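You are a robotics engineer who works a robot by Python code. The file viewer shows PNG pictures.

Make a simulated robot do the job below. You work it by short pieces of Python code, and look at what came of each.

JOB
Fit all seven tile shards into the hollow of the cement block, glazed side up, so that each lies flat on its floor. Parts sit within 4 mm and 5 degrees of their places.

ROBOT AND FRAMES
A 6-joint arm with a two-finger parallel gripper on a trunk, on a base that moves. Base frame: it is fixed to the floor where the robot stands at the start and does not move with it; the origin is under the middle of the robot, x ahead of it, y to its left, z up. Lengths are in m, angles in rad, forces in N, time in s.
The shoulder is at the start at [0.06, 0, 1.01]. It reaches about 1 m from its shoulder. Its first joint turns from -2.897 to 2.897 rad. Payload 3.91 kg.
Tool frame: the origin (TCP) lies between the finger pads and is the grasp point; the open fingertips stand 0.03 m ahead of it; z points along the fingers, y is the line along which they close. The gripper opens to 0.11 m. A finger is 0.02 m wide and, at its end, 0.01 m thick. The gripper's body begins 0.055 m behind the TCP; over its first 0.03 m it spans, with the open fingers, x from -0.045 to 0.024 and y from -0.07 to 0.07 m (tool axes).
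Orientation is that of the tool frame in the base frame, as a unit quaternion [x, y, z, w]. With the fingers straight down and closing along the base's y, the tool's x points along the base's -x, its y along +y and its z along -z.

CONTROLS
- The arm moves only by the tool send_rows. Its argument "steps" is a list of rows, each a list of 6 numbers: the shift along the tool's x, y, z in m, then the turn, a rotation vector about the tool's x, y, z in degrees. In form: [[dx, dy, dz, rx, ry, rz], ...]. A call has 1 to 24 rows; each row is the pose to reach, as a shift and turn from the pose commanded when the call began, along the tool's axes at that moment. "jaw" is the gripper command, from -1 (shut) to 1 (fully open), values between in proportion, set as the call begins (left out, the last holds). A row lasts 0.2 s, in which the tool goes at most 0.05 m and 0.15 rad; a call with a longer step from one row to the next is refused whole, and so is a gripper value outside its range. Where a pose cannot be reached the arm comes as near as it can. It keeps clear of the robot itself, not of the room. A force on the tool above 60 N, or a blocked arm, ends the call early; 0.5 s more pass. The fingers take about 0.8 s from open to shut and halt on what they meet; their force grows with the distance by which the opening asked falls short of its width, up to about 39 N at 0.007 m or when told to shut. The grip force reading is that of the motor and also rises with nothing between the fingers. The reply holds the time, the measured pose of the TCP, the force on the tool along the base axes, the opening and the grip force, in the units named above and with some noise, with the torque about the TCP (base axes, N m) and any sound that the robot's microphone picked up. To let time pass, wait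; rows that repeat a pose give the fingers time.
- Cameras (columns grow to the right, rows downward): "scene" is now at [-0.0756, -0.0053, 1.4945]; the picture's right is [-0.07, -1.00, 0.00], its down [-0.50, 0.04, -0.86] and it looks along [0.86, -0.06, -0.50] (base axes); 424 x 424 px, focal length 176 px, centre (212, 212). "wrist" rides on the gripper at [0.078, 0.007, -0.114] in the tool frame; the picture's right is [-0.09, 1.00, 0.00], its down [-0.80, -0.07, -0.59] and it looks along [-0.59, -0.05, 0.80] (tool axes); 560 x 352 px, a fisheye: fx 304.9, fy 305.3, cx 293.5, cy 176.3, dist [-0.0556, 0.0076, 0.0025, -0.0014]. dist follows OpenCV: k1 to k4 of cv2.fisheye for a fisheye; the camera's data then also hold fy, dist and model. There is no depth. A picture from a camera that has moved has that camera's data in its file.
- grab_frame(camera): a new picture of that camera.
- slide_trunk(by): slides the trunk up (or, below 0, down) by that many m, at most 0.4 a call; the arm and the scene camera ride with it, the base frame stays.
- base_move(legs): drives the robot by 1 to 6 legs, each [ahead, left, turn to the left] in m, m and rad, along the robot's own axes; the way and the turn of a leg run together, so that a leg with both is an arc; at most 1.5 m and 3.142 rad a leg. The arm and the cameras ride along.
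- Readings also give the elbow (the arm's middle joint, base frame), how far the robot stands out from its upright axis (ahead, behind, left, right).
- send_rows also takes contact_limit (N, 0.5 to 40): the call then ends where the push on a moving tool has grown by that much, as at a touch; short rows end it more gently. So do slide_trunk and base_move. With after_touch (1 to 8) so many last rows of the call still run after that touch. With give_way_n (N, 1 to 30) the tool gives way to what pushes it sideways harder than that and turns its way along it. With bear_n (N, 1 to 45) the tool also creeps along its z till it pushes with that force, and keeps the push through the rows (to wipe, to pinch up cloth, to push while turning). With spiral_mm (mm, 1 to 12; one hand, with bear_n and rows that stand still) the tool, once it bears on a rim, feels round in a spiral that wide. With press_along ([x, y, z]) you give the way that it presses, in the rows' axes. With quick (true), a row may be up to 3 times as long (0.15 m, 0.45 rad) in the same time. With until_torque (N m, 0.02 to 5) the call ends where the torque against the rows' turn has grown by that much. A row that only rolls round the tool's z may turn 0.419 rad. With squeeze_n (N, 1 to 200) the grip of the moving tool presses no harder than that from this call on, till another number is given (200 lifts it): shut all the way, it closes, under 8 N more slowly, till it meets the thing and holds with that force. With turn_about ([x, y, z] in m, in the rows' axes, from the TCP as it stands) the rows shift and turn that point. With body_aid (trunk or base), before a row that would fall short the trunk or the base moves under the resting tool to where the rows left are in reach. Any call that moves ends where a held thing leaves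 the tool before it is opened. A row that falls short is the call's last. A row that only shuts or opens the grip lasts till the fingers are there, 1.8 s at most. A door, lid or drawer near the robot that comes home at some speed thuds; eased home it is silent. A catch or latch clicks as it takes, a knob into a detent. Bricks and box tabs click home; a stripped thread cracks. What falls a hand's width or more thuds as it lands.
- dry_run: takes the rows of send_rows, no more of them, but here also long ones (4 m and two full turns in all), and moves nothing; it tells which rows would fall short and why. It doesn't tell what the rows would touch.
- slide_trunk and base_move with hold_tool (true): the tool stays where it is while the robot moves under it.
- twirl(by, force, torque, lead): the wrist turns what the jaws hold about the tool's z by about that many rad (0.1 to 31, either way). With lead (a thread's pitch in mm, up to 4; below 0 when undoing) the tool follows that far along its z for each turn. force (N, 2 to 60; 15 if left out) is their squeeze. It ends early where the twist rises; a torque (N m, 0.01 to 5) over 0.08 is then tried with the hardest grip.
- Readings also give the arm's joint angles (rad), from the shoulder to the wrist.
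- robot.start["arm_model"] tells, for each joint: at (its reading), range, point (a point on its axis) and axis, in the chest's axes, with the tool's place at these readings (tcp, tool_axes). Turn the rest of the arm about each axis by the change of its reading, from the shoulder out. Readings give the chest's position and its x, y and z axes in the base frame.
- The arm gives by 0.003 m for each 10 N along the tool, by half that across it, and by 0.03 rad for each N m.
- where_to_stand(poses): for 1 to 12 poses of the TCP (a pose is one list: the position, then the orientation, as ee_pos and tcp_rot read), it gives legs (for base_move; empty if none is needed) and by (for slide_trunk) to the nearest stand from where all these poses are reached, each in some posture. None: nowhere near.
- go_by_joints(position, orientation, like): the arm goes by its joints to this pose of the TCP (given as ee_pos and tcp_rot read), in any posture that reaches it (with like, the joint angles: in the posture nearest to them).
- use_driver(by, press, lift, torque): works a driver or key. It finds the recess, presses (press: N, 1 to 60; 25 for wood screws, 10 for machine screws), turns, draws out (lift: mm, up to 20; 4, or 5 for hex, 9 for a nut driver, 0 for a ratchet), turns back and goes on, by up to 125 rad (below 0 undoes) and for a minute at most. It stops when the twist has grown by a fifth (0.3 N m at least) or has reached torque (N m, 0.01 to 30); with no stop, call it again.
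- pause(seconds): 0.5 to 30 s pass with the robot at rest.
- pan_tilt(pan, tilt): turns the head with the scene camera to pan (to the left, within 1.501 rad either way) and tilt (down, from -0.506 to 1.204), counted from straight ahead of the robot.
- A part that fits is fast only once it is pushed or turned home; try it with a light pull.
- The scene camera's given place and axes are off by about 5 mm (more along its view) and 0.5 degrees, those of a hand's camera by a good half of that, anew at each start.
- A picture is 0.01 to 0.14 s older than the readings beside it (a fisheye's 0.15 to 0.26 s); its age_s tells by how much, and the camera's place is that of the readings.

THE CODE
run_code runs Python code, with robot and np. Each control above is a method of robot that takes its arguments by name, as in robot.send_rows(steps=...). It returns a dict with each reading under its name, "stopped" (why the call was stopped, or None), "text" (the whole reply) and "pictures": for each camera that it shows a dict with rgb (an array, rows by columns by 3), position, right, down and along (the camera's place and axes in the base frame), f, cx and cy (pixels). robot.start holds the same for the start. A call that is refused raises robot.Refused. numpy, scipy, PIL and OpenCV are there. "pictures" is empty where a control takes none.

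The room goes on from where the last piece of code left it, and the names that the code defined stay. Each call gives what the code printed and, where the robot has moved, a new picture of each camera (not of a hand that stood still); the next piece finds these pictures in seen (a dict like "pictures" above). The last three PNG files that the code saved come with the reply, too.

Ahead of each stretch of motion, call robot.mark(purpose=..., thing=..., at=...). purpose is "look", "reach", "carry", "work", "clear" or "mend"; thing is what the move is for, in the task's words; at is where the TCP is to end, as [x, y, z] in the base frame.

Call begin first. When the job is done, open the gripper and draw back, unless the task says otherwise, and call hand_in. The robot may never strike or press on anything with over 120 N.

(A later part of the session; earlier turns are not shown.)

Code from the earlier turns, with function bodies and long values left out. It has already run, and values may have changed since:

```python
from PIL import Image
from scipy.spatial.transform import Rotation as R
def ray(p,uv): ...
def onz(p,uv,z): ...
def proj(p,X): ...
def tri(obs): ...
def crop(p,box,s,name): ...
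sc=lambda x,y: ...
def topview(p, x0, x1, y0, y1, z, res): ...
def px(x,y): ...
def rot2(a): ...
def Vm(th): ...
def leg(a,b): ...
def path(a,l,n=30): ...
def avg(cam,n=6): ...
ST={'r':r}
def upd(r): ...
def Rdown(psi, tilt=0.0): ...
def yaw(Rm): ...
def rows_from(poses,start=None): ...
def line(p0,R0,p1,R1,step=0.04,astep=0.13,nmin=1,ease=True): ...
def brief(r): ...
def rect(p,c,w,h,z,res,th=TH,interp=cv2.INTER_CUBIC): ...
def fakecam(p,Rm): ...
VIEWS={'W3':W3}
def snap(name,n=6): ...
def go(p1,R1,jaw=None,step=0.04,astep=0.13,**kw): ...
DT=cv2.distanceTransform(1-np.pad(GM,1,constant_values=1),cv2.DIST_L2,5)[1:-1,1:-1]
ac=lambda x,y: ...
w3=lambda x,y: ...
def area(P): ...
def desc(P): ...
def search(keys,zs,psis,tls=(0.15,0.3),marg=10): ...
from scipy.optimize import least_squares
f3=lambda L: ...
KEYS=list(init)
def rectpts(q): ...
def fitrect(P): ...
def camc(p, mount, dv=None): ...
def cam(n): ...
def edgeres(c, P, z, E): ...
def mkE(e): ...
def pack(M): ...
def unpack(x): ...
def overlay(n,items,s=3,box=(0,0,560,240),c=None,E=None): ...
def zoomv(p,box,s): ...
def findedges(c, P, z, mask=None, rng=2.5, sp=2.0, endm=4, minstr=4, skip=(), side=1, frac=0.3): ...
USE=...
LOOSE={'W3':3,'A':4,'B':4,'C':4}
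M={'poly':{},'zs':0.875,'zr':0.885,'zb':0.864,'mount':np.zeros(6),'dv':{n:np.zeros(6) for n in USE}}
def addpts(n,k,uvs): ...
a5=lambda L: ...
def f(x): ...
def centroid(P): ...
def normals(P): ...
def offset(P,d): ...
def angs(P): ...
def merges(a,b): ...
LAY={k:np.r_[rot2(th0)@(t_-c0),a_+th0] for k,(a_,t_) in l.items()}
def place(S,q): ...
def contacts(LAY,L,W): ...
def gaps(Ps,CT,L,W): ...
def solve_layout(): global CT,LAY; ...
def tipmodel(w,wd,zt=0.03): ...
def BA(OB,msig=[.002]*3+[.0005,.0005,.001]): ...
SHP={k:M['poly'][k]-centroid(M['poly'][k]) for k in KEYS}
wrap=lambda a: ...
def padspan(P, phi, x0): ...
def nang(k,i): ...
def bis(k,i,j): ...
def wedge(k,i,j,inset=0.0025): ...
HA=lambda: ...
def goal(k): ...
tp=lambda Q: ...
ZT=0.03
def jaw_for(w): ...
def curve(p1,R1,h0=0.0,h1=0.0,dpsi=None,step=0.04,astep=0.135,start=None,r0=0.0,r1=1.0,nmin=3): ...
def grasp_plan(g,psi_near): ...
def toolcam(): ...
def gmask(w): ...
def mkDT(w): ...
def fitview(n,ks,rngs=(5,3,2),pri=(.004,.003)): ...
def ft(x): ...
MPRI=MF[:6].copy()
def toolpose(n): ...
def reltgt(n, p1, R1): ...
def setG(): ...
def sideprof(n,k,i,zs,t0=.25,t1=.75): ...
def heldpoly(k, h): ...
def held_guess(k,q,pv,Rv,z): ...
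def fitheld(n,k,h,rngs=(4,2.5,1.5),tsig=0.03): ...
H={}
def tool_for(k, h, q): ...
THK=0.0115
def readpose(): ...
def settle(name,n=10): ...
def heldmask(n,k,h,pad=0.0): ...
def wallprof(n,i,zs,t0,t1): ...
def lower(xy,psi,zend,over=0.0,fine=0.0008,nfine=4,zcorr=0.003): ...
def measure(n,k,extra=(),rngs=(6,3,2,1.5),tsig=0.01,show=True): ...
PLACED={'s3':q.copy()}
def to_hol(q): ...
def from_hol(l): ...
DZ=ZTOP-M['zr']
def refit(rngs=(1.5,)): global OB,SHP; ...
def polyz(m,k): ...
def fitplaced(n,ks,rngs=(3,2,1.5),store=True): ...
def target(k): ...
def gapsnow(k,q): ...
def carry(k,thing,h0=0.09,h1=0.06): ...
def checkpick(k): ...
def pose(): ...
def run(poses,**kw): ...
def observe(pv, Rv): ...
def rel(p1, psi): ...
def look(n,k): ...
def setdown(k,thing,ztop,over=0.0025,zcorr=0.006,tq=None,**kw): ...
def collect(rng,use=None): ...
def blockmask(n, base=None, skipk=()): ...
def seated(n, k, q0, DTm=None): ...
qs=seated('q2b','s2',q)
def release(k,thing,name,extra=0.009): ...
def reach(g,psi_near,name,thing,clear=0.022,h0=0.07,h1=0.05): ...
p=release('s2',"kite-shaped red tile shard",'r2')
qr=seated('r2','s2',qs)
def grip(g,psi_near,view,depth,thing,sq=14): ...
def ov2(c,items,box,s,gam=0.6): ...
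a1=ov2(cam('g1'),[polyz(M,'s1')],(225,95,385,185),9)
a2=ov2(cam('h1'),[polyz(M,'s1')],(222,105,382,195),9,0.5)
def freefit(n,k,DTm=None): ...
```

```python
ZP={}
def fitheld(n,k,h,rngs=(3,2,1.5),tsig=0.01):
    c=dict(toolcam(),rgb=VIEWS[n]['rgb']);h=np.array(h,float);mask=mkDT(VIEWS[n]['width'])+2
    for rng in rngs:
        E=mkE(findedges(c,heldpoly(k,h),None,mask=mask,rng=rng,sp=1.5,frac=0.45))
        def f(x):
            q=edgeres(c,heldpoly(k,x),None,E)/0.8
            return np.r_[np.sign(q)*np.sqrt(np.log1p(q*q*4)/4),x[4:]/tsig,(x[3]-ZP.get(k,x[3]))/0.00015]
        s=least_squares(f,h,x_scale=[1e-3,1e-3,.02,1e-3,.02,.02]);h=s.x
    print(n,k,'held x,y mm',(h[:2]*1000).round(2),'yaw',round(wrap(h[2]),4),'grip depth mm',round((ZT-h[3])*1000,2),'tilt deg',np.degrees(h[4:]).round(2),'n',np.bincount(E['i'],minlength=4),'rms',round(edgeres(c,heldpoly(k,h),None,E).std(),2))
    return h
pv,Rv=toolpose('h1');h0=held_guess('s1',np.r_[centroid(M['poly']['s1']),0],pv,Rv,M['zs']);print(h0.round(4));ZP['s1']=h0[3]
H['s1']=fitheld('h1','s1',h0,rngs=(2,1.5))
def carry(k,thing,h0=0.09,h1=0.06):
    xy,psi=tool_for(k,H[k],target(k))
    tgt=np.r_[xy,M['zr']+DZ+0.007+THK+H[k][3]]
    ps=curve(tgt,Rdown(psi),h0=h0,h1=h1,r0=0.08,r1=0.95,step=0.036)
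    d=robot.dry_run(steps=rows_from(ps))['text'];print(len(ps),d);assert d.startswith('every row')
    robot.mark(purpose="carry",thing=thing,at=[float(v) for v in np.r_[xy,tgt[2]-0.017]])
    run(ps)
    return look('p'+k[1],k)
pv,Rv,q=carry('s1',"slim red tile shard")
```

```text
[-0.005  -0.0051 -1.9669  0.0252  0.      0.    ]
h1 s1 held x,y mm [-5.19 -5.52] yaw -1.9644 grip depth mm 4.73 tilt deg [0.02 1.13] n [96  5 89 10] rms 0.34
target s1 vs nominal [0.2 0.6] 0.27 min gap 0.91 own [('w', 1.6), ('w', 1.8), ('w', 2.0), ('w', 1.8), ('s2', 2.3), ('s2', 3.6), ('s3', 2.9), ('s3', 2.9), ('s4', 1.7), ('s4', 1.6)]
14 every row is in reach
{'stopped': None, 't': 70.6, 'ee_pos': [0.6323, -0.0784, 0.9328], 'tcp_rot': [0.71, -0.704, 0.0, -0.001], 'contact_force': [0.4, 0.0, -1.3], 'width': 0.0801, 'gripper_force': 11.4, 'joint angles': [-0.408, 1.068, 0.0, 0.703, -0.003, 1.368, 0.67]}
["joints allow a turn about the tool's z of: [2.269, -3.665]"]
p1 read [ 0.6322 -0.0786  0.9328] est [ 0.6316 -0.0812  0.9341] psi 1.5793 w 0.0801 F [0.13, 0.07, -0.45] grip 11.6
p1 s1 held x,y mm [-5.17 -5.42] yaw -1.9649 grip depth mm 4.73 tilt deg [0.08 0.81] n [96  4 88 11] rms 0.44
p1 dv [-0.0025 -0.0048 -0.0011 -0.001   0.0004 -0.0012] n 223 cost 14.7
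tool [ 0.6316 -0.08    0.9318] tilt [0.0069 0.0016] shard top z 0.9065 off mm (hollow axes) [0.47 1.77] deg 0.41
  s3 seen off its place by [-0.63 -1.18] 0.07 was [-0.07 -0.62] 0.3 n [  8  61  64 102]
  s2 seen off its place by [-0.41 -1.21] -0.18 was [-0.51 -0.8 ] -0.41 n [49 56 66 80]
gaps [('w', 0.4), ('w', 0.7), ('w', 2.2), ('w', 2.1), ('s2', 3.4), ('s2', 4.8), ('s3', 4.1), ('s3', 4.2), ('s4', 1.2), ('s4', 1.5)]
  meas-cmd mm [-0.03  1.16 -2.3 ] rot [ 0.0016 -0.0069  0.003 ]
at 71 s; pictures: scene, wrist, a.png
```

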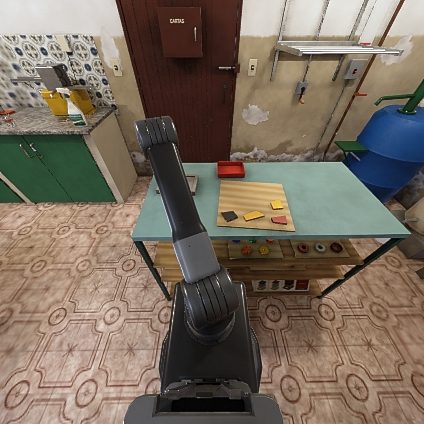

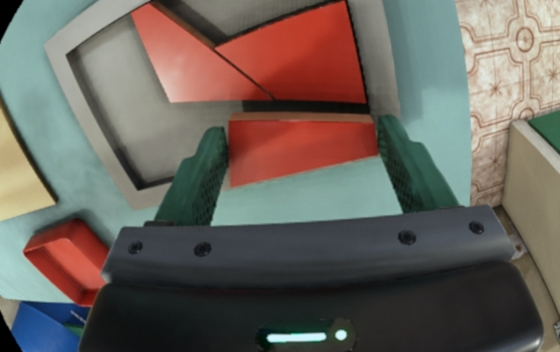

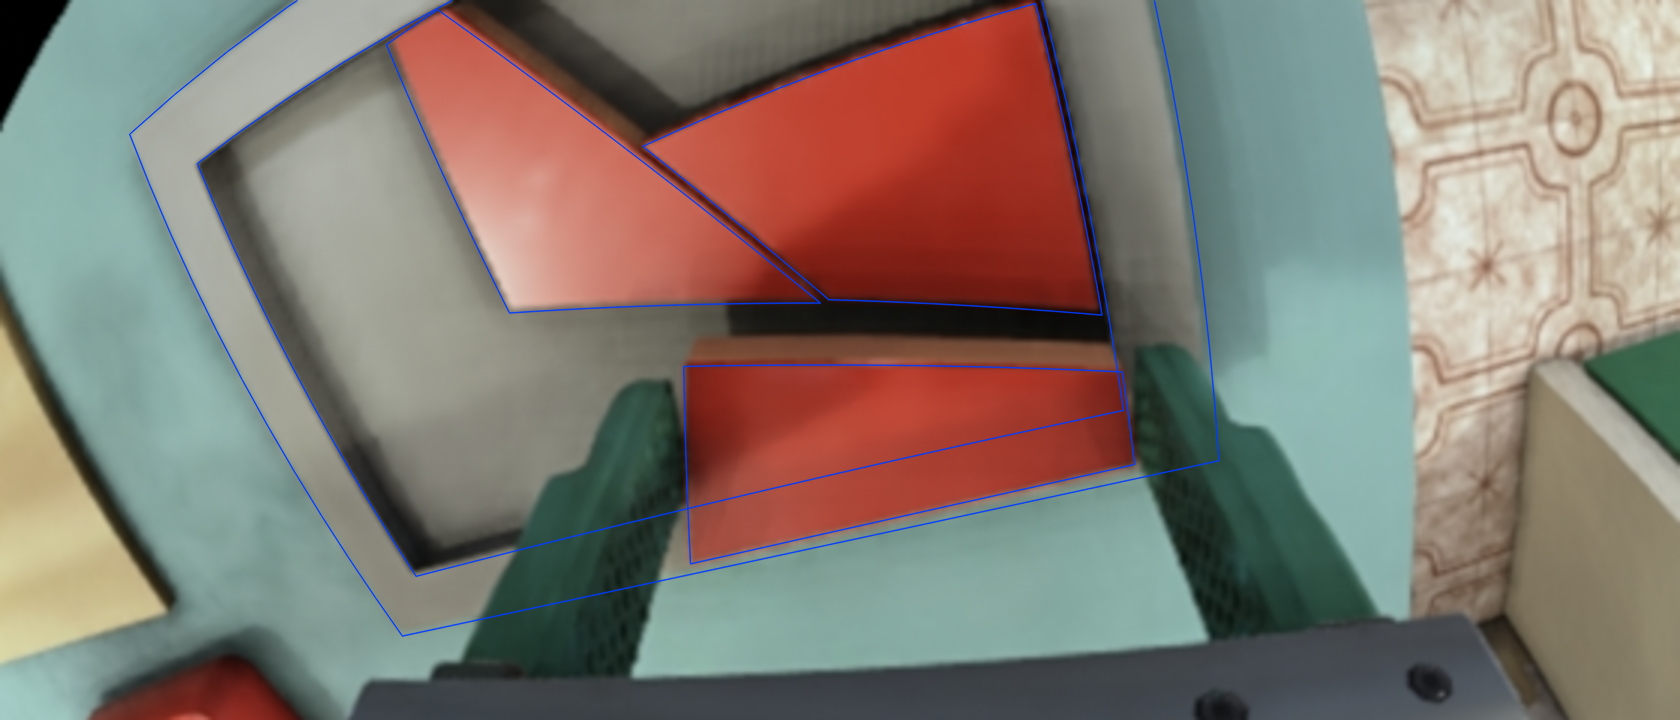

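```python
HV={'A':[], 'p3':[], 'q3':[], 'r3':['s3'],'p2':['s3'],'r2':['s3','s2'],'p1':['s3','s2']}   # block views and the placed shards they show
M['dv']['r3']=M['dv']['q3'].copy()
def hedges(n,rng):
    c=cam(n);out=[];D0=VIEWS[n].get('DT',DT)
    m=(D0<=0).astype(np.uint8)
    for k in HV[n]:
        P,z=polyz(M,'P'+k)
        e=findedges(c,P,z,mask=D0+1,rng=rng,sp=2,frac=0.45)
        if len(e)>3: out.append((n,k,mkE(e)))
    for k in('hol','out'):
        P,z=polyz(M,k);skip=()
        if k=='out': skip=[i for i in range(4) if (c['position'][:2]-P[i])@normals(P)[i]>-0.003]
        e=findedges(c,P,z,mask=D0,rng=rng,sp=2.5,side=-1 if k=='hol' else 1,skip=skip)
        if k=='hol' and len(e):
            # drop rim points that a placed shard covers or nearly covers
            X=onz(c,e[:,1:3],M['zr']+DZ)[:,:2];keep=np.ones(len(e),bool)
            for j in HV[n]:
                Q=polyz(M,'P'+j)[0];keep&=np.max(np.einsum('nij,ij->ni',X[:,None]-Q[None],normals(Q)),1)>0.0012
            e=e[keep]
        if len(e)>3: out.append((n,k,mkE(e)))
    return out
def hBA(rngs=(2.5,1.5),verbose=True,free=None):
    global DZ
    ks=list(PLACED);vs=list(HV)
    for rng in rngs:
        ob=[o for n in vs for o in hedges(n,rng)]
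        x0=np.r_[M['hol'],M['out'],M['zr'],DZ,np.concatenate([from_hol(PLACED[k]) for k in ks]),np.concatenate([M['dv'][n] for n in vs])];j0=12+3*len(ks)
        def f(x,full=False):
            cs={n:camc(VIEWS[n],M['mount'],x[j0+6*i:j0+6*i+6]) for i,n in enumerate(vs)};rs=[]
            for n,k,E in ob:
                if k=='hol': P,z=rectpts(x[:5]),x[10]
                elif k=='out': P,z=rectpts(x[5:10]),x[10]
                else: i=ks.index(k);P,z=place(SHP[k],x[12+3*i:15+3*i]),x[10]+x[11]
                rs.append(edgeres(cs[n],P,z,E))
            if full: return rs
            q=np.concatenate(rs)/0.8
            return np.concatenate([np.sign(q)*np.sqrt(np.log1p(q*q*4)/4),[(x[11]-0.0040)/0.0005]]+[x[j0+6*i:j0+6*i+6]/([.002]*3+[.0012]*3)/LOOSE.get(n,1) for i,n in enumerate(vs)])
        s=least_squares(f,x0,x_scale=1e-3,max_nfev=25);x=s.x
        M['hol'],M['out'],M['zr'],DZ=x[:5],x[5:10],x[10],x[11]
        for i,k in enumerate(ks): PLACED[k]=to_hol(x[12+3*i:15+3*i])
        for i,n in enumerate(vs): M['dv'][n]=x[j0+6*i:j0+6*i+6]
    print('hol',M['hol'].round(4),'out',M['out'].round(4),'zr',round(M['zr'],4),'DZ',round(DZ,4),'cost',round(s.cost,1),len(s.fun))
    solve_layout()
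    for k in ks: print(' ',k,'off',(-(PLACED[k]-LAY[k])[:2]*1000).round(2),round(np.degrees(wrap(PLACED[k][2]-LAY[k][2])),2))
    if verbose:
        for (n,k,E),r_ in zip(ob,f(x,True)):
            if n in vs[-verbose:]: print('  ',n,k,[(int((E['i']==i).sum()),round(float(np.median(r_[E['i']==i])),2)) for i in range(4) if (E['i']==i).sum()>2])
def state(n,k):
    pv,Rv=toolpose(n);c=pv+Rv.apply(H[k][[0,1,3]]);q=np.r_[c[:2],H[k][2]+yaw(Rv)];l=to_hol(q)
    print('tool',pv.round(4),'tilt',Rv.as_matrix()[:2,2].round(4),'top above seated mm',round((c[2]-M['zr']-DZ)*1000,1),'tips above rim',round((pv[2]-ZT-M['zr'])*1000,1),'off',(-(l-LAY[k])[:2]*1000).round(2),round(np.degrees(wrap(l[2]-LAY[k][2])),2));gapsnow(k,q)
    Image.fromarray(overlay(n,[polyz(M,j) for j in ['hol','out']+['P'+j for j in PLACED]]+[(pv+Rv.apply(heldpoly(k,H[k])),None)])).save('a.png')
    ST['meas']=(pv,Rv);return pv,Rv,q
hBA((3,2,1.5),verbose=7)
pv,Rv,q=state('p1','s1');tq=target('s1')
```

```text
hol [ 0.6829 -0.1094  0.1892  0.1689  0.1141] out [ 0.6828 -0.1098  0.1903  0.2036  0.1482] zr 0.8872 DZ 0.0034 cost 115.7 2998
gap, wall gap [2.07622531 0.99527055] rms 0.2306110706382153 0.5385464155750058
  s3 off [-0.5  0. ] 0.06
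  s2 off [ 0.8  -0.61] -0.29
   A hol [(78, -0.14), (32, -0.07), (67, -0.04), (47, -1.04)]
   A out [(93, 0.17), (38, -0.06), (76, 0.13), (40, 0.03)]
   p3 hol [(93, 0.01), (67, -0.09), (19, 0.05)]
   p3 out [(73, 0.1), (22, 0.07), (34, -0.04)]
   q3 hol [(99, 0.03), (71, -0.03), (17, 0.03)]
   q3 out [(77, 0.02), (23, 0.09), (31, -0.1)]
   r3 s3 [(10, -0.77), (54, 0.1), (45, -0.27), (72, 0.12)]
   r3 hol [(109, -0.08), (71, 0.05), (13, 0.04)]
   r3 out [(77, 0.02), (19, 0.08), (30, -0.04)]
   p2 s3 [(21, 0.12), (9, -0.19)]
   p2 hol [(20, 0.26), (26, 0.03), (81, 0.01)]
   p2 out [(35, -0.09), (44, -0.17)]
   r2 s3 [(25, 0.09), (48, -0.13)]
   r2 s2 [(33, -0.03), (42, 0.2), (59, 0.4), (56, 0.04)]
   r2 hol [(16, 0.32), (22, -0.05), (91, 0.03)]
   r2 out [(31, -0.13), (42, -0.28)]
   p1 s3 [(6, -0.99), (46, -0.4), (48, -0.07), (76, -0.13)]
   p1 s2 [(36, 0.18), (42, 0.08), (49, 0.01), (61, 0.07)]
   p1 hol [(38, 0.11), (59, 0.25), (4, 0.06), (39, 0.04)]
   p1 out [(34, -0.09), (73, -0.29), (43, 0.06)]
tool [ 0.6315 -0.0803  0.9331] tilt [0.005  0.0033] top above seated mm 17.3 tips above rim 15.9 off [1.34 1.57] 0.5
gaps [('w', -0.7), ('w', -0.2), ('w', 2.3), ('w', 2.2), ('s2', 3.6), ('s2', 4.9), ('s3', 4.3), ('s3', 4.4), ('s4', 1.3), ('s4', 1.6)]
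target s1 vs nominal [ 1.22 -0.29] 0.24 min gap 0.48 own [('w', 1.4), ('w', 1.5), ('w', 2.2), ('w', 2.0), ('s2', 1.9), ('s2', 3.0), ('s3', 2.4), ('s3', 2.5), ('s4', 1.7), ('s4', 1.7)]
at 71 s; pictures: a.png
```

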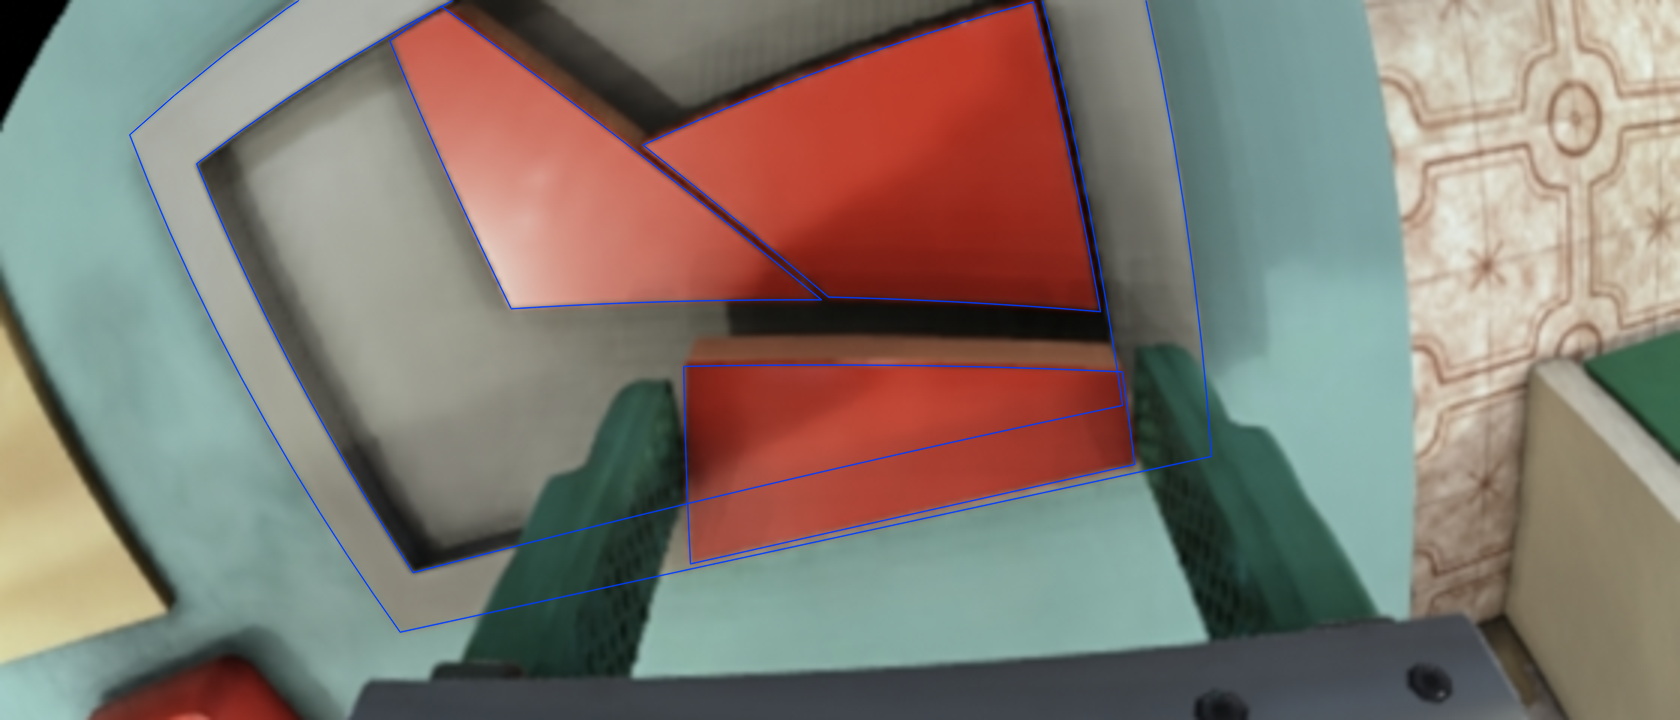

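```python
def bias(q,dx,dy,da=0): return np.r_[q[:2]+rot2(M['hol'][2])@np.array([dx,dy])/1000,q[2]+np.radians(da)]
def look(n,k,shows=None,add=True):
    settle(n);p=VIEWS[n]
    H[k]=fitheld(n,k,H[k]);p['DT']=heldmask(n,k,H[k])
    HV[n]=list(PLACED) if shows is None else shows
    M['dv'][n]=np.zeros(6)
    for rng in(6,4,2.5,1.5):
        ob=hedges(n,rng)
        def f(x):
            c=camc(p,M['mount'],x)
            q=np.concatenate([edgeres(c,*polyz(M,j if j in('hol','out') else 'P'+j),E) for _,j,E in ob])/0.8
            return np.r_[np.sign(q)*np.sqrt(np.log1p(q*q*4)/4),x/([.003]*3+[.002]*3)]
        s=least_squares(f,M['dv'][n],x_scale=1e-3);M['dv'][n]=s.x
    print(n,'dv',s.x.round(4),'n',len(s.fun),'cost',round(s.cost,1))
    if add: hBA((1.5,),verbose=1)
    else: HV.pop(n)
    pv,Rv,q=state(n,k);observe(pv,Rv);return pv,Rv,q
tq=bias(tq,-0.5,0.0)
setdown('s1',"slim red tile shard",M['zr']+(ZT-H['s1'][3])+0.0006,over=0,zcorr=0.004,tq=tq,contact_limit=3)
pv,Rv,q=look('q1','s1')
```

```text
[0.9305 0.9267 0.9235 0.9214 0.9201 0.9192 0.9184 0.9176 0.9176]
{'stopped': None, 't': 73.1, 'ee_pos': [0.6333, -0.0796, 0.9195], 'tcp_rot': [-0.706, 0.708, 0.0, 0.001], 'contact_force': [-0.4, 0.7, 1.3], 'width': 0.0801, 'gripper_force': 11.9, 'joint angles': [-0.41, 1.079, 0.0, 0.724, -0.003, 1.337, 0.681]}
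["joints allow a turn about the tool's z of: [2.269, -3.665]"]
q1 read [ 0.6333 -0.0796  0.9194] est [ 0.6315 -0.0824  0.9176] psi 1.568 w 0.0801 F [-0.21, 0.05, 1.56] grip 11.3
q1 s1 held x,y mm [-5.07 -5.55] yaw -1.9696 grip depth mm 4.77 tilt deg [0.33 0.42] n [96  5 76 10] rms 0.26
q1 dv [ 0.0007 -0.0029  0.0018 -0.0006  0.0005 -0.0012] n 708 cost 33.9
hol [ 0.683  -0.1095  0.1888  0.1689  0.1141] out [ 0.6828 -0.1099  0.1899  0.2036  0.1482] zr 0.8874 DZ 0.0034 cost 148.7 3704
gap, wall gap [2.10538156 0.99564982] rms 0.2290171335381714 0.5378050722958652
  s3 off [-0.52  0.08] 0.05
  s2 off [ 0.8  -0.58] -0.26
   q1 s3 [(7, -0.79), (49, -0.39), (32, -0.1), (81, -0.13)]
   q1 s2 [(40, 0.18), (52, 0.12), (72, -0.0)]
   q1 hol [(45, 0.15), (62, 0.29), (42, -0.02)]
   q1 out [(44, -0.0), (73, -0.33), (57, -0.04), (46, 0.04)]
tool [ 0.6318 -0.0821  0.9195] tilt [0.0032 0.0019] top above seated mm 3.5 tips above rim 2.1 off [ 1.35 -0.4 ] -0.28
gaps [('w', 1.9), ('w', 1.2), ('w', 2.5), ('w', 2.1), ('s2', 2.3), ('s2', 2.8), ('s3', 2.2), ('s3', 2.1), ('s4', 0.8), ('s4', 0.5)]
  meas-cmd mm [0.34 0.38 1.87] rot [ 0.0019 -0.0032 -0.0013]
at 74 s; pictures: scene, wrist, a.png
```

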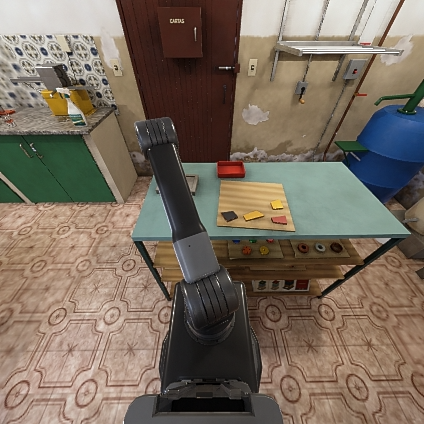

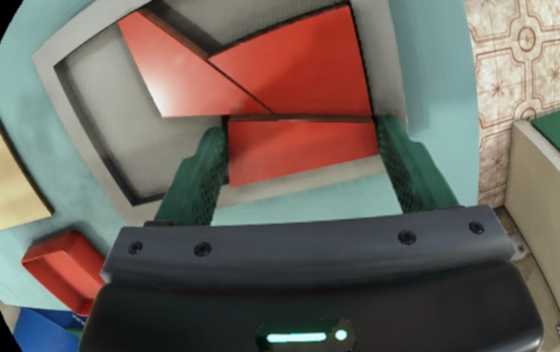

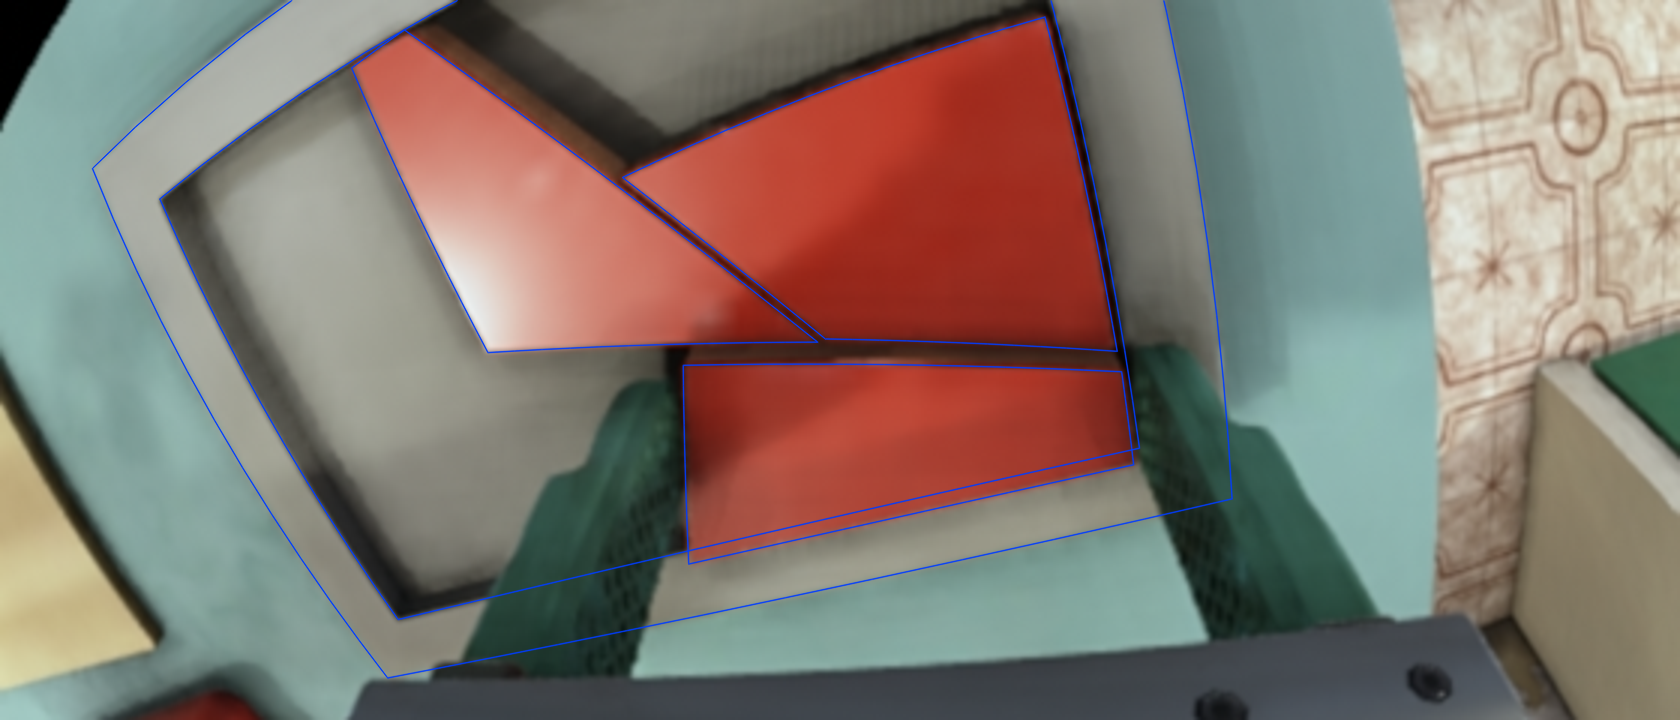

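```python
def nudge(dx,dy,dz,da,thing):
    pc,Rc=pose();p1=pc+np.r_[rot2(M['hol'][2])@np.array([dx,dy]),dz]/1000
    robot.mark(purpose="carry",thing=thing,at=[float(v) for v in p1])
    return run([(p1,R.from_rotvec([0,0,np.radians(da)])*Rc)])
nudge(-1.3,0.1,1.0,0.15,"slim red tile shard")
pv,Rv,q=look('q1b','s1',add=False)
```

```text
{'stopped': None, 't': 74.1, 'ee_pos': [0.6317, -0.0805, 0.9203], 'tcp_rot': [-0.706, 0.708, 0.0, 0.001], 'contact_force': [1.0, -0.3, 0.5], 'width': 0.0801, 'gripper_force': 11.1, 'joint angles': [-0.412, 1.079, 0.0, 0.721, -0.003, 1.34, 0.682]}
["joints allow a turn about the tool's z of: [2.269, -3.665]"]
q1b read [ 0.6316 -0.0806  0.9203] est [ 0.6303 -0.0824  0.9195] psi 1.568 w 0.0801 F [0.91, 0.22, 0.01] grip 11.7
q1b s1 held x,y mm [-5.08 -5.55] yaw -1.9695 grip depth mm 4.77 tilt deg [0.33 0.44] n [96  5 75 10] rms 0.26
q1b dv [-0.0013 -0.0043 -0.0036 -0.0004  0.0002  0.0014] n 703 cost 33.0
tool [ 0.6302 -0.0825  0.9195] tilt [0.0051 0.0025] top above seated mm 3.6 tips above rim 2.1 off [-0.26 -0.56] -0.26
gaps [('w', 2.0), ('w', 1.3), ('w', 0.9), ('w', 0.5), ('s2', 1.6), ('s2', 2.2), ('s3', 1.6), ('s3', 1.5), ('s4', 2.2), ('s4', 2.0)]
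  meas-cmd mm [-0.14 -0.15 -0.03] rot [ 0.0019 -0.0041 -0.0033]
at 75 s; pictures: scene, wrist, a.png
```

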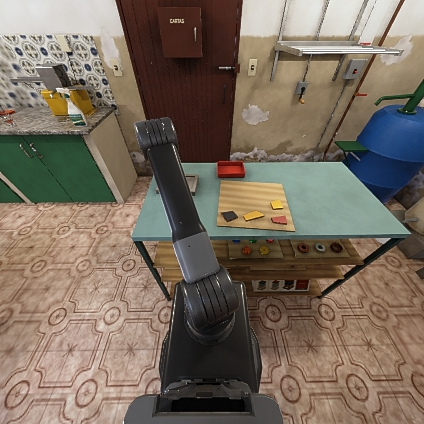

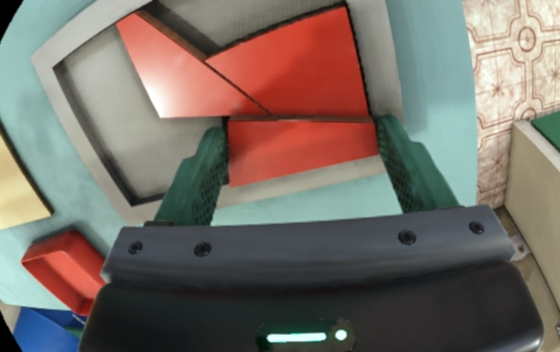

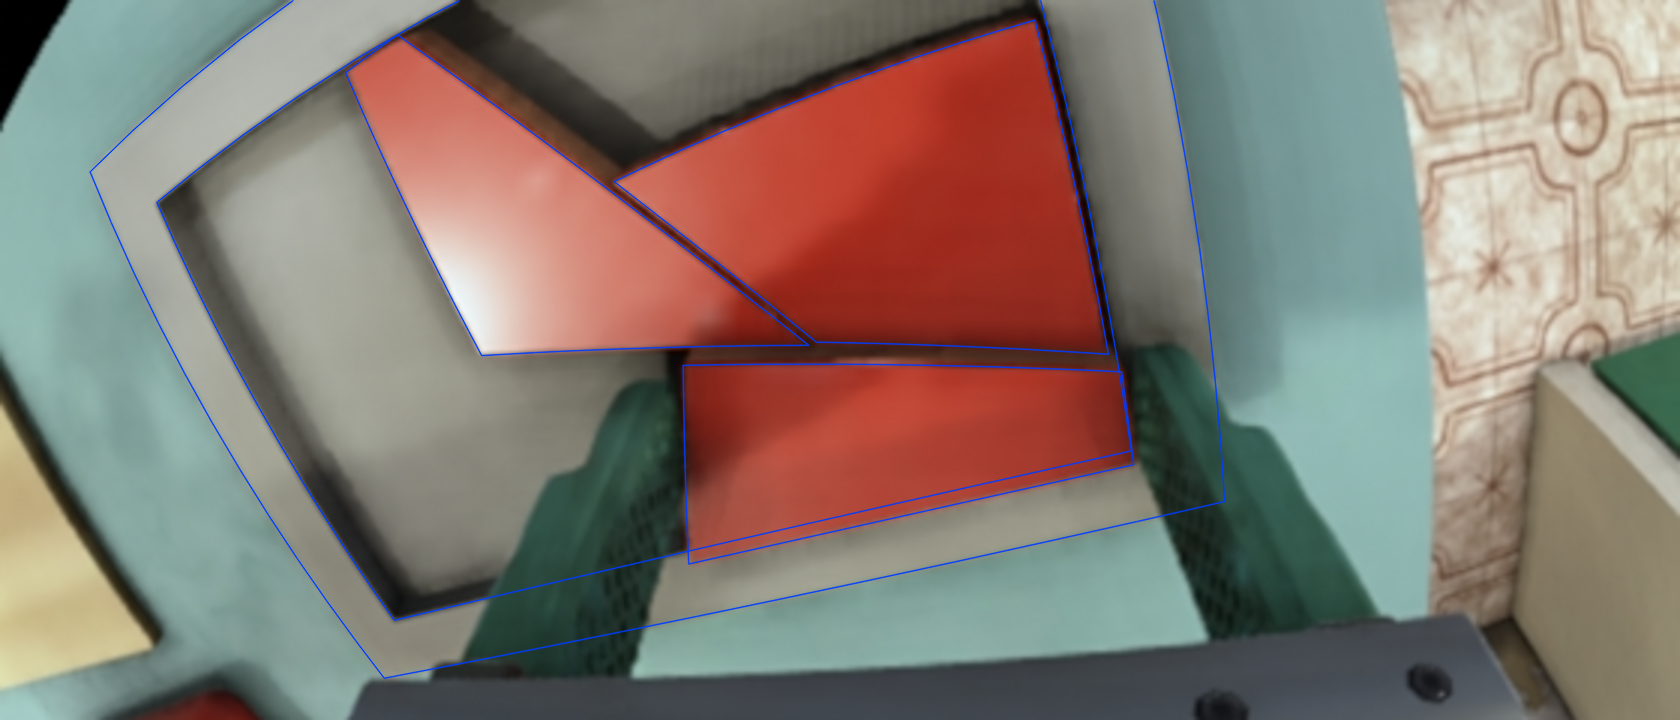

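```python
def after_release(k,n,prev,q):
    p=VIEWS[n];M['dv'][n]=M['dv'][prev].copy();PLACED[k]=to_hol(q)
    for rng in(5,3):
        c=cam(n);z=M['zr']+DZ;qq=from_hol(PLACED[k])
        E=mkE(findedges(c,place(SHP[k],qq),z,mask=p['DT']+1,rng=rng,sp=1.5,frac=.45))
        PLACED[k]=to_hol(least_squares(lambda x:edgeres(c,place(SHP[k],x),z,E),qq,x_scale=[1e-3,1e-3,.02],loss='cauchy',f_scale=.5).x)
    HV[n]=list(PLACED);hBA((2,1.5),verbose=1);gapsnow(k,from_hol(PLACED[k]))
    pv,Rv=toolpose(n);ZP.pop(k,None)
    h=fitheld(n,k,held_guess(k,from_hol(PLACED[k]),pv,Rv,M['zr']+DZ),rngs=(2,1.5),tsig=0.05)
    print('free height of its top above seated mm',round(((pv+Rv.apply(h[[0,1,3]]))[2]-M['zr']-DZ)*1000,2))
    Image.fromarray(overlay(n,[polyz(M,j) for j in ['hol','out']+['P'+j for j in PLACED]])).save('a.png')
    crop(p,(30,0,450,230),3.5,'b.png')
p=release('s1',"slim red tile shard",'r1',extra=0.008)
after_release('s1','r1','q1b',q)
```

```text
{'stopped': None, 't': 75.4, 'ee_pos': [0.6319, -0.0805, 0.9203], 'tcp_rot': [-0.707, 0.707, 0.001, -0.002], 'contact_force': [1.0, -0.7, -0.2], 'width': 0.088, 'gripper_force': 0.1, 'joint angles': [-0.41, 1.077, 0.0, 0.723, 0.005, 1.337, 0.679]}
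['mean force: [0.47, 0.34, 0.34]', "joints allow a turn about the tool's z of: [2.269, -3.665]"]
hol [ 0.6829 -0.1096  0.1888  0.169   0.1142] out [ 0.6828 -0.1099  0.1899  0.2037  0.1483] zr 0.8873 DZ 0.0033 cost 203.2 4668
gap, wall gap [2.12672845 1.01741785] rms 0.22786577401737632 0.5372304547891804
  s3 off [-0.52  0.11] 0.06
  s2 off [ 0.81 -0.6 ] -0.2
  s1 off [-0.6  -0.89] -0.05
   r1 s3 [(7, -0.72), (49, -0.38), (51, -0.13), (82, -0.17)]
   r1 s2 [(40, 0.25), (45, -0.21), (53, 0.17), (72, -0.0)]
   r1 s1 [(71, 0.17), (12, -0.36), (68, 0.14), (29, -0.08)]
   r1 hol [(47, 0.1), (61, 0.17), (3, 0.11), (46, -0.03)]
   r1 out [(45, -0.08), (71, -0.4), (63, 0.08), (42, 0.09)]
gaps [('w', 2.2), ('w', 1.8), ('w', 0.5), ('w', 0.2), ('s2', 1.1), ('s2', 1.8), ('s3', 1.3), ('s3', 1.2), ('s4', 2.4), ('s4', 2.3)]
r1 s1 held x,y mm [-5.01 -5.33] yaw -1.9624 grip depth mm 0.87 tilt deg [ 0.03 -1.27] n [95 16 90 39] rms 0.46
free height of its top above seated mm -0.34
at 75 s; pictures: scene, wrist, a.png, b.png
```

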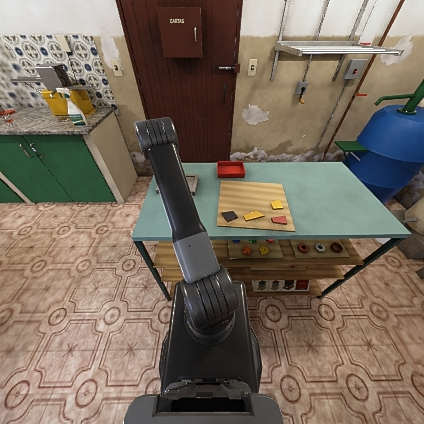

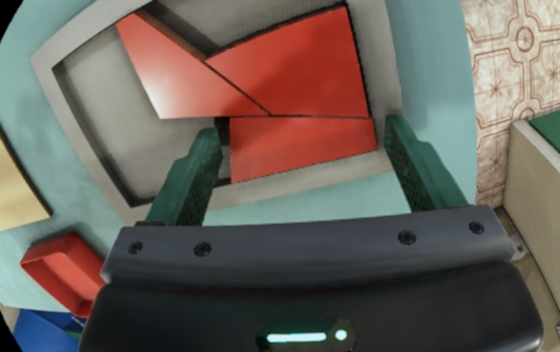

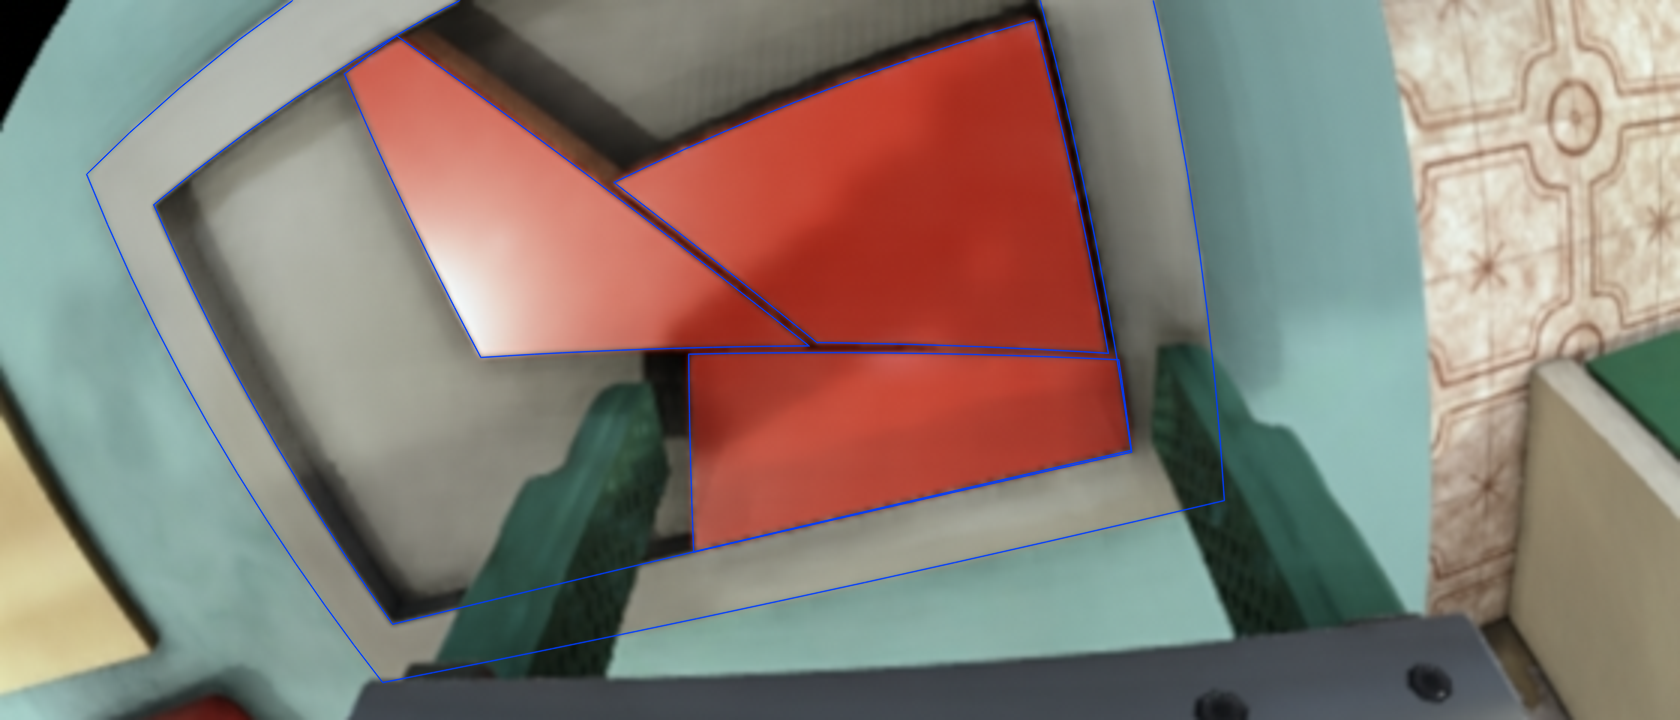

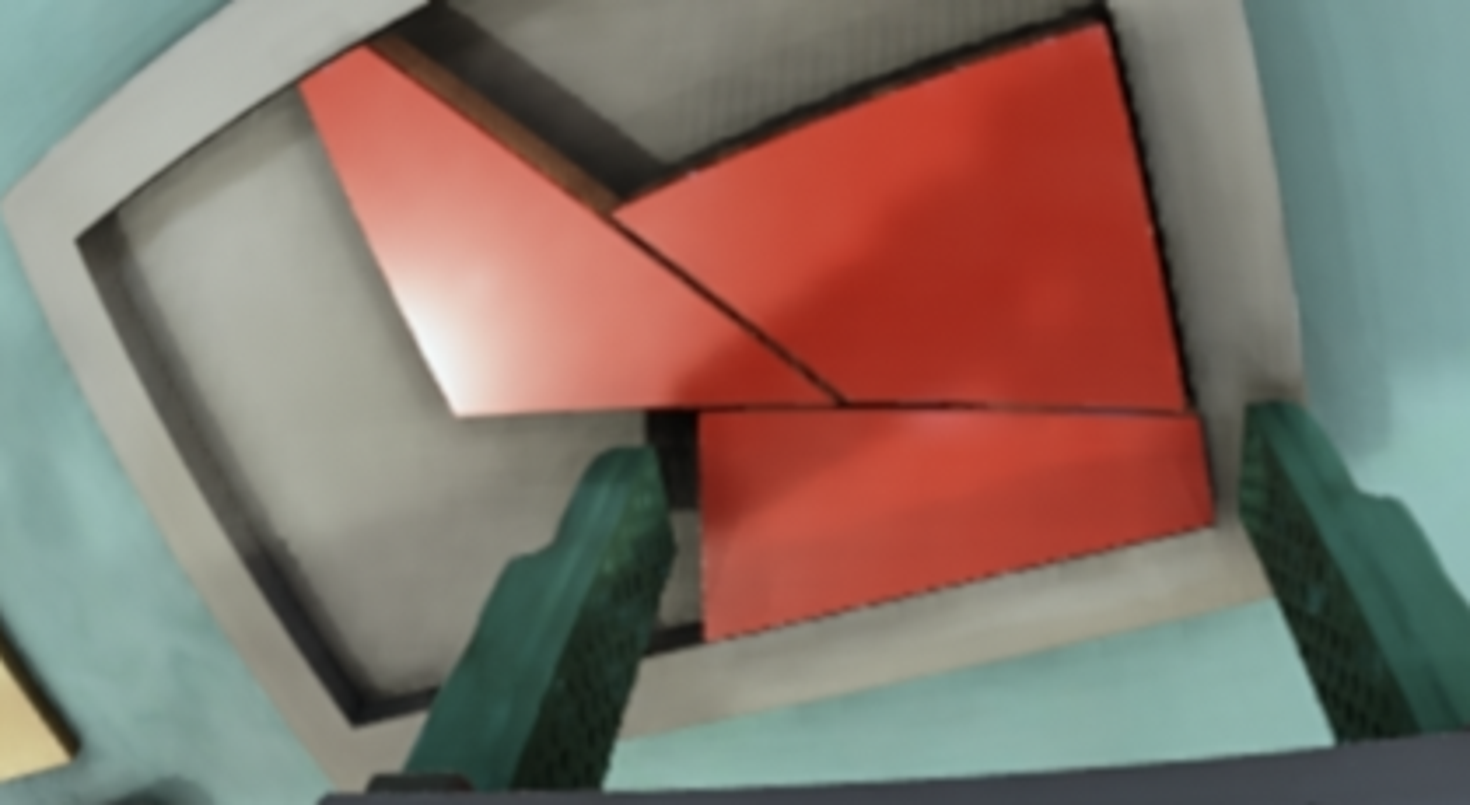

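```python
def reach(g,psi_near,name,thing,clear=0.022,h0=0.07,h1=0.05):
    pk,psi,w=grasp_plan(g,psi_near)
    tgt=np.r_[pk,M['zs']+ZT+0.021]
    ps=curve(tgt,Rdown(psi),h0=h0,h1=h1,r0=0.1,r1=0.95)
    d=robot.dry_run(steps=rows_from(ps))['text'];print(len(ps),d)
    assert d.startswith('every row')
    robot.mark(purpose="reach",thing=thing,at=[float(v) for v in tgt-[0,0,0.025]])
    run(ps,**({'jaw':jaw_for(w+clear)} if w+clear>ST['r']['width'] else {}))
    p=settle(name)
    ks=[k for k in KEYS if k not in PLACED]+['brd']
    fitview(name,ks,rngs=(6,4,2,1.5));USE[name]=ks
    observe(*toolpose(name))
    Image.fromarray(overlay(name,[polyz(M,k) for k in ks])).save('a.png')
reach('s5',3.4,'g5',"last red tile shard",h0=0.08)
```

```text
19 every row is in reach
{'stopped': None, 't': 80.3, 'ee_pos': [1.2161, -0.233, 0.9259], 'tcp_rot': [0.991, 0.131, -0.003, -0.001], 'contact_force': [-0.4, -0.6, 0.1], 'width': 0.088, 'gripper_force': 0.1, 'joint angles': [0.56, 0.623, 0.0, 1.592, 0.007, 0.925, -2.131]}
["joints allow a turn about the tool's z of: [5.061, -0.873]"]
g5 read [ 1.2162 -0.2329  0.9259] est [ 1.2161 -0.2345  0.9261] psi -2.8787 w 0.088 F [0.24, 0.18, -0.52] grip 0.0
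g5 dv [ 0.      0.0002 -0.0015 -0.0005  0.0008 -0.0002] n 493 cost 17.8
  meas-cmd mm [-1.    1.12 -1.4 ] rot [-0.0004  0.007   0.004 ]
at 81 s; pictures: scene, wrist, a.png
```

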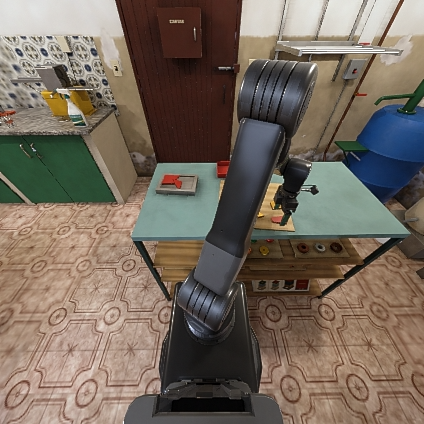

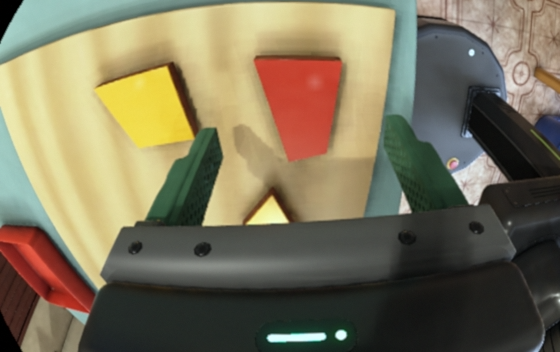

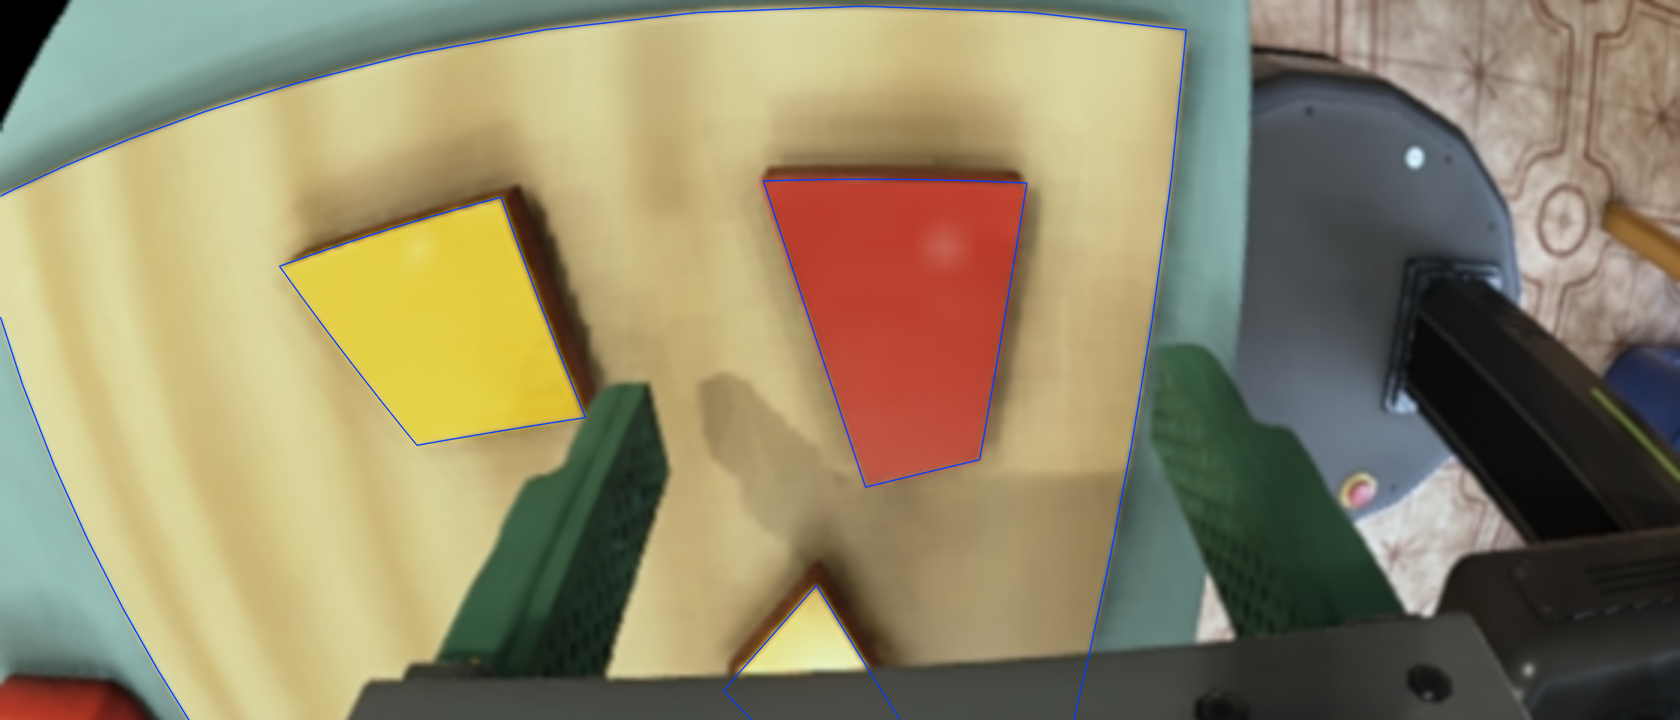

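```python
for n in ('p3','q3','p2','r2','p1','q1','q1b'): USE.pop(n,None)
print(USE.keys())
def refit(rngs=(2,1.5)):
    global SHP,MPRI
    keep={k:np.copy(M[k]) for k in('hol','out','zr','mount')};dvA=M['dv']['A'].copy();MPRI=M['mount'].copy()
    use={n:[k for k in ks if k not in('hol','out')] for n,ks in USE.items()}
    for rng in rngs:
        m,s=BA(collect(rng,use),msig=[1e-5]*6);dv=M['dv'];dv.update(m['dv']);M.update(m);M['dv']=dv
        M.update(keep);M['zr']=float(M['zr'])
    M['dv']['A']=dvA
    print(len(s.fun),round(s.cost,1),np.round([M['zs'],M['zb']],4))
    for k in KEYS:
        if k not in PLACED: SHP[k]=M['poly'][k]-centroid(M['poly'][k]);print(k,desc(M['poly'][k]))
    solve_layout();setG()
USE.pop('A')
def grip(g,psi_near,view,depth,thing,sq=14):
    k=g[:2]
    pv,Rv=toolpose(view);ST['meas']=(pv,Rv)
    pk,psi,w=grasp_plan(g,psi_near);t1=np.r_[pk,M['zs']+ZT-depth];R1=Rdown(psi)
    print('move',(t1-pv).round(4),'dpsi',round(wrap(psi-yaw(Rv)),4),'expected width',round(w,4))
    assert np.linalg.norm((t1-pv)[:2])<0.007 and abs(t1[2]-pv[2]+0.025)<0.008
    p1,ps1=rel(t1,psi)
    robot.mark(purpose="reach",thing=thing,at=[float(v) for v in t1])
    run(curve(p1,Rdown(ps1),h1=0.012,step=0.011,nmin=4),**({'jaw':jaw_for(w+0.02)} if ST['r']['width']>w+0.026 else {}))
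    r=upd(robot.send_rows(steps=[[0,0,0,0,0,0]],jaw=-1,squeeze_n=sq));brief(r)
    n='h'+k[1];p=snap(n);p['DT']=mkDT(r['width'])
    h0=held_guess(k,np.r_[centroid(M['poly'][k]),0],t1,R1,M['zs']);print('planned',h0.round(4))
    H[k]=fitheld(n,k,h0,rngs=(6,4,2.5,1.5))
    p['DT']=heldmask(n,k,H[k]);checkpick(k);pv,Rv=toolpose(n);observe(pv,Rv)
    h0=held_guess(k,np.r_[centroid(M['poly'][k]),0],pv,Rv,M['zs']);print('by board',h0.round(4));ZP[k]=h0[3]
    H[k]=fitheld(n,k,H[k],rngs=(2,1.5))
    Image.fromarray(overlay(n,[(heldpoly(k,H[k]),None)],s=5,box=(170,10,440,230),c=dict(toolcam(),rgb=p['rgb']))).save('a.png')
refit()
grip('s5',3.4,'g5',0.0045,"last red tile shard")
```

```text
dict_keys(['W3', 'A', 'B', 'C', 'C2', 'g3', 'h3', 'g2', 'g1', 'g5'])
3869 95.1 [0.8748 0.8635]
s4 (94.7d) 58.7 (68.9d) 53.5 (111.1d) 43.6 (85.2d) 50.2  area 2556
s5 (73.3d) 68.9 (89.4d) 24.4 (111.5d) 58.9 (85.8d) 47.3  area 2227
s6 (58.5d) 44.2 (115.9d) 71.8 (95.1d) 30.7 (90.4d) 94.3  area 2874
s7 (90.9d) 41.0 (106.0d) 61.1 (71.7d) 58.7 (91.4d) 56.4  area 2860
gap, wall gap [2.24988318 0.80666087] rms 0.20963452246544842 0.5838135841007437
move [ 0.0009 -0.0011 -0.0246] dpsi -0.0002 expected width 0.0376
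{'stopped': None, 't': 82.3, 'ee_pos': [1.2175, -0.234, 0.8992], 'tcp_rot': [0.991, 0.131, -0.002, 0.001], 'contact_force': [-0.1, -0.3, -0.3], 'width': 0.0698, 'gripper_force': 0.1, 'joint angles': [0.565, 0.668, 0.0, 1.611, 0.003, 0.864, -2.133]}
["joints allow a turn about the tool's z of: [5.061, -0.873]"]
{'stopped': None, 't': 85.1, 'ee_pos': [1.2185, -0.2338, 0.9011], 'tcp_rot': [0.991, 0.132, -0.003, 0.002], 'contact_force': [0.2, -0.8, 0.4], 'width': 0.0373, 'gripper_force': 11.4, 'joint angles': [0.565, 0.67, 0.0, 1.607, 0.005, 0.871, -2.135]}
['mean force: [-0.04, -0.02, 0.01]', "joints allow a turn about the tool's z of: [5.061, -0.873]"]
planned [ 6.7000e-03 -5.0000e-04  2.8767e+00  2.5500e-02  0.0000e+00  0.0000e+00]
h5 s5 held x,y mm [ 5.43 -0.34] yaw 2.8844 grip depth mm 5.04 tilt deg [0.41 0.39] n [54 24 48 58] rms 0.42
h5 dv [ 0.0005 -0.0019 -0.0001 -0.0001  0.0007 -0.0011] n 329 cost 8.9
tool by board [ 1.2183 -0.2346  0.8996] est [ 1.2165 -0.235   0.9008] grip depth by board 5.19
  meas-cmd mm [ 1.79  0.42 -1.25] rot [-0.006   0.006   0.0034]
by board [ 5.3000e-03 -9.0000e-04  2.8764e+00  2.4800e-02  0.0000e+00  0.0000e+00]
h5 s5 held x,y mm [ 5.51 -0.33] yaw 2.8844 grip depth mm 5.2 tilt deg [0.43 0.46] n [54 24 47 59] rms 0.44
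at 85 s; pictures: scene, wrist, a.png
```

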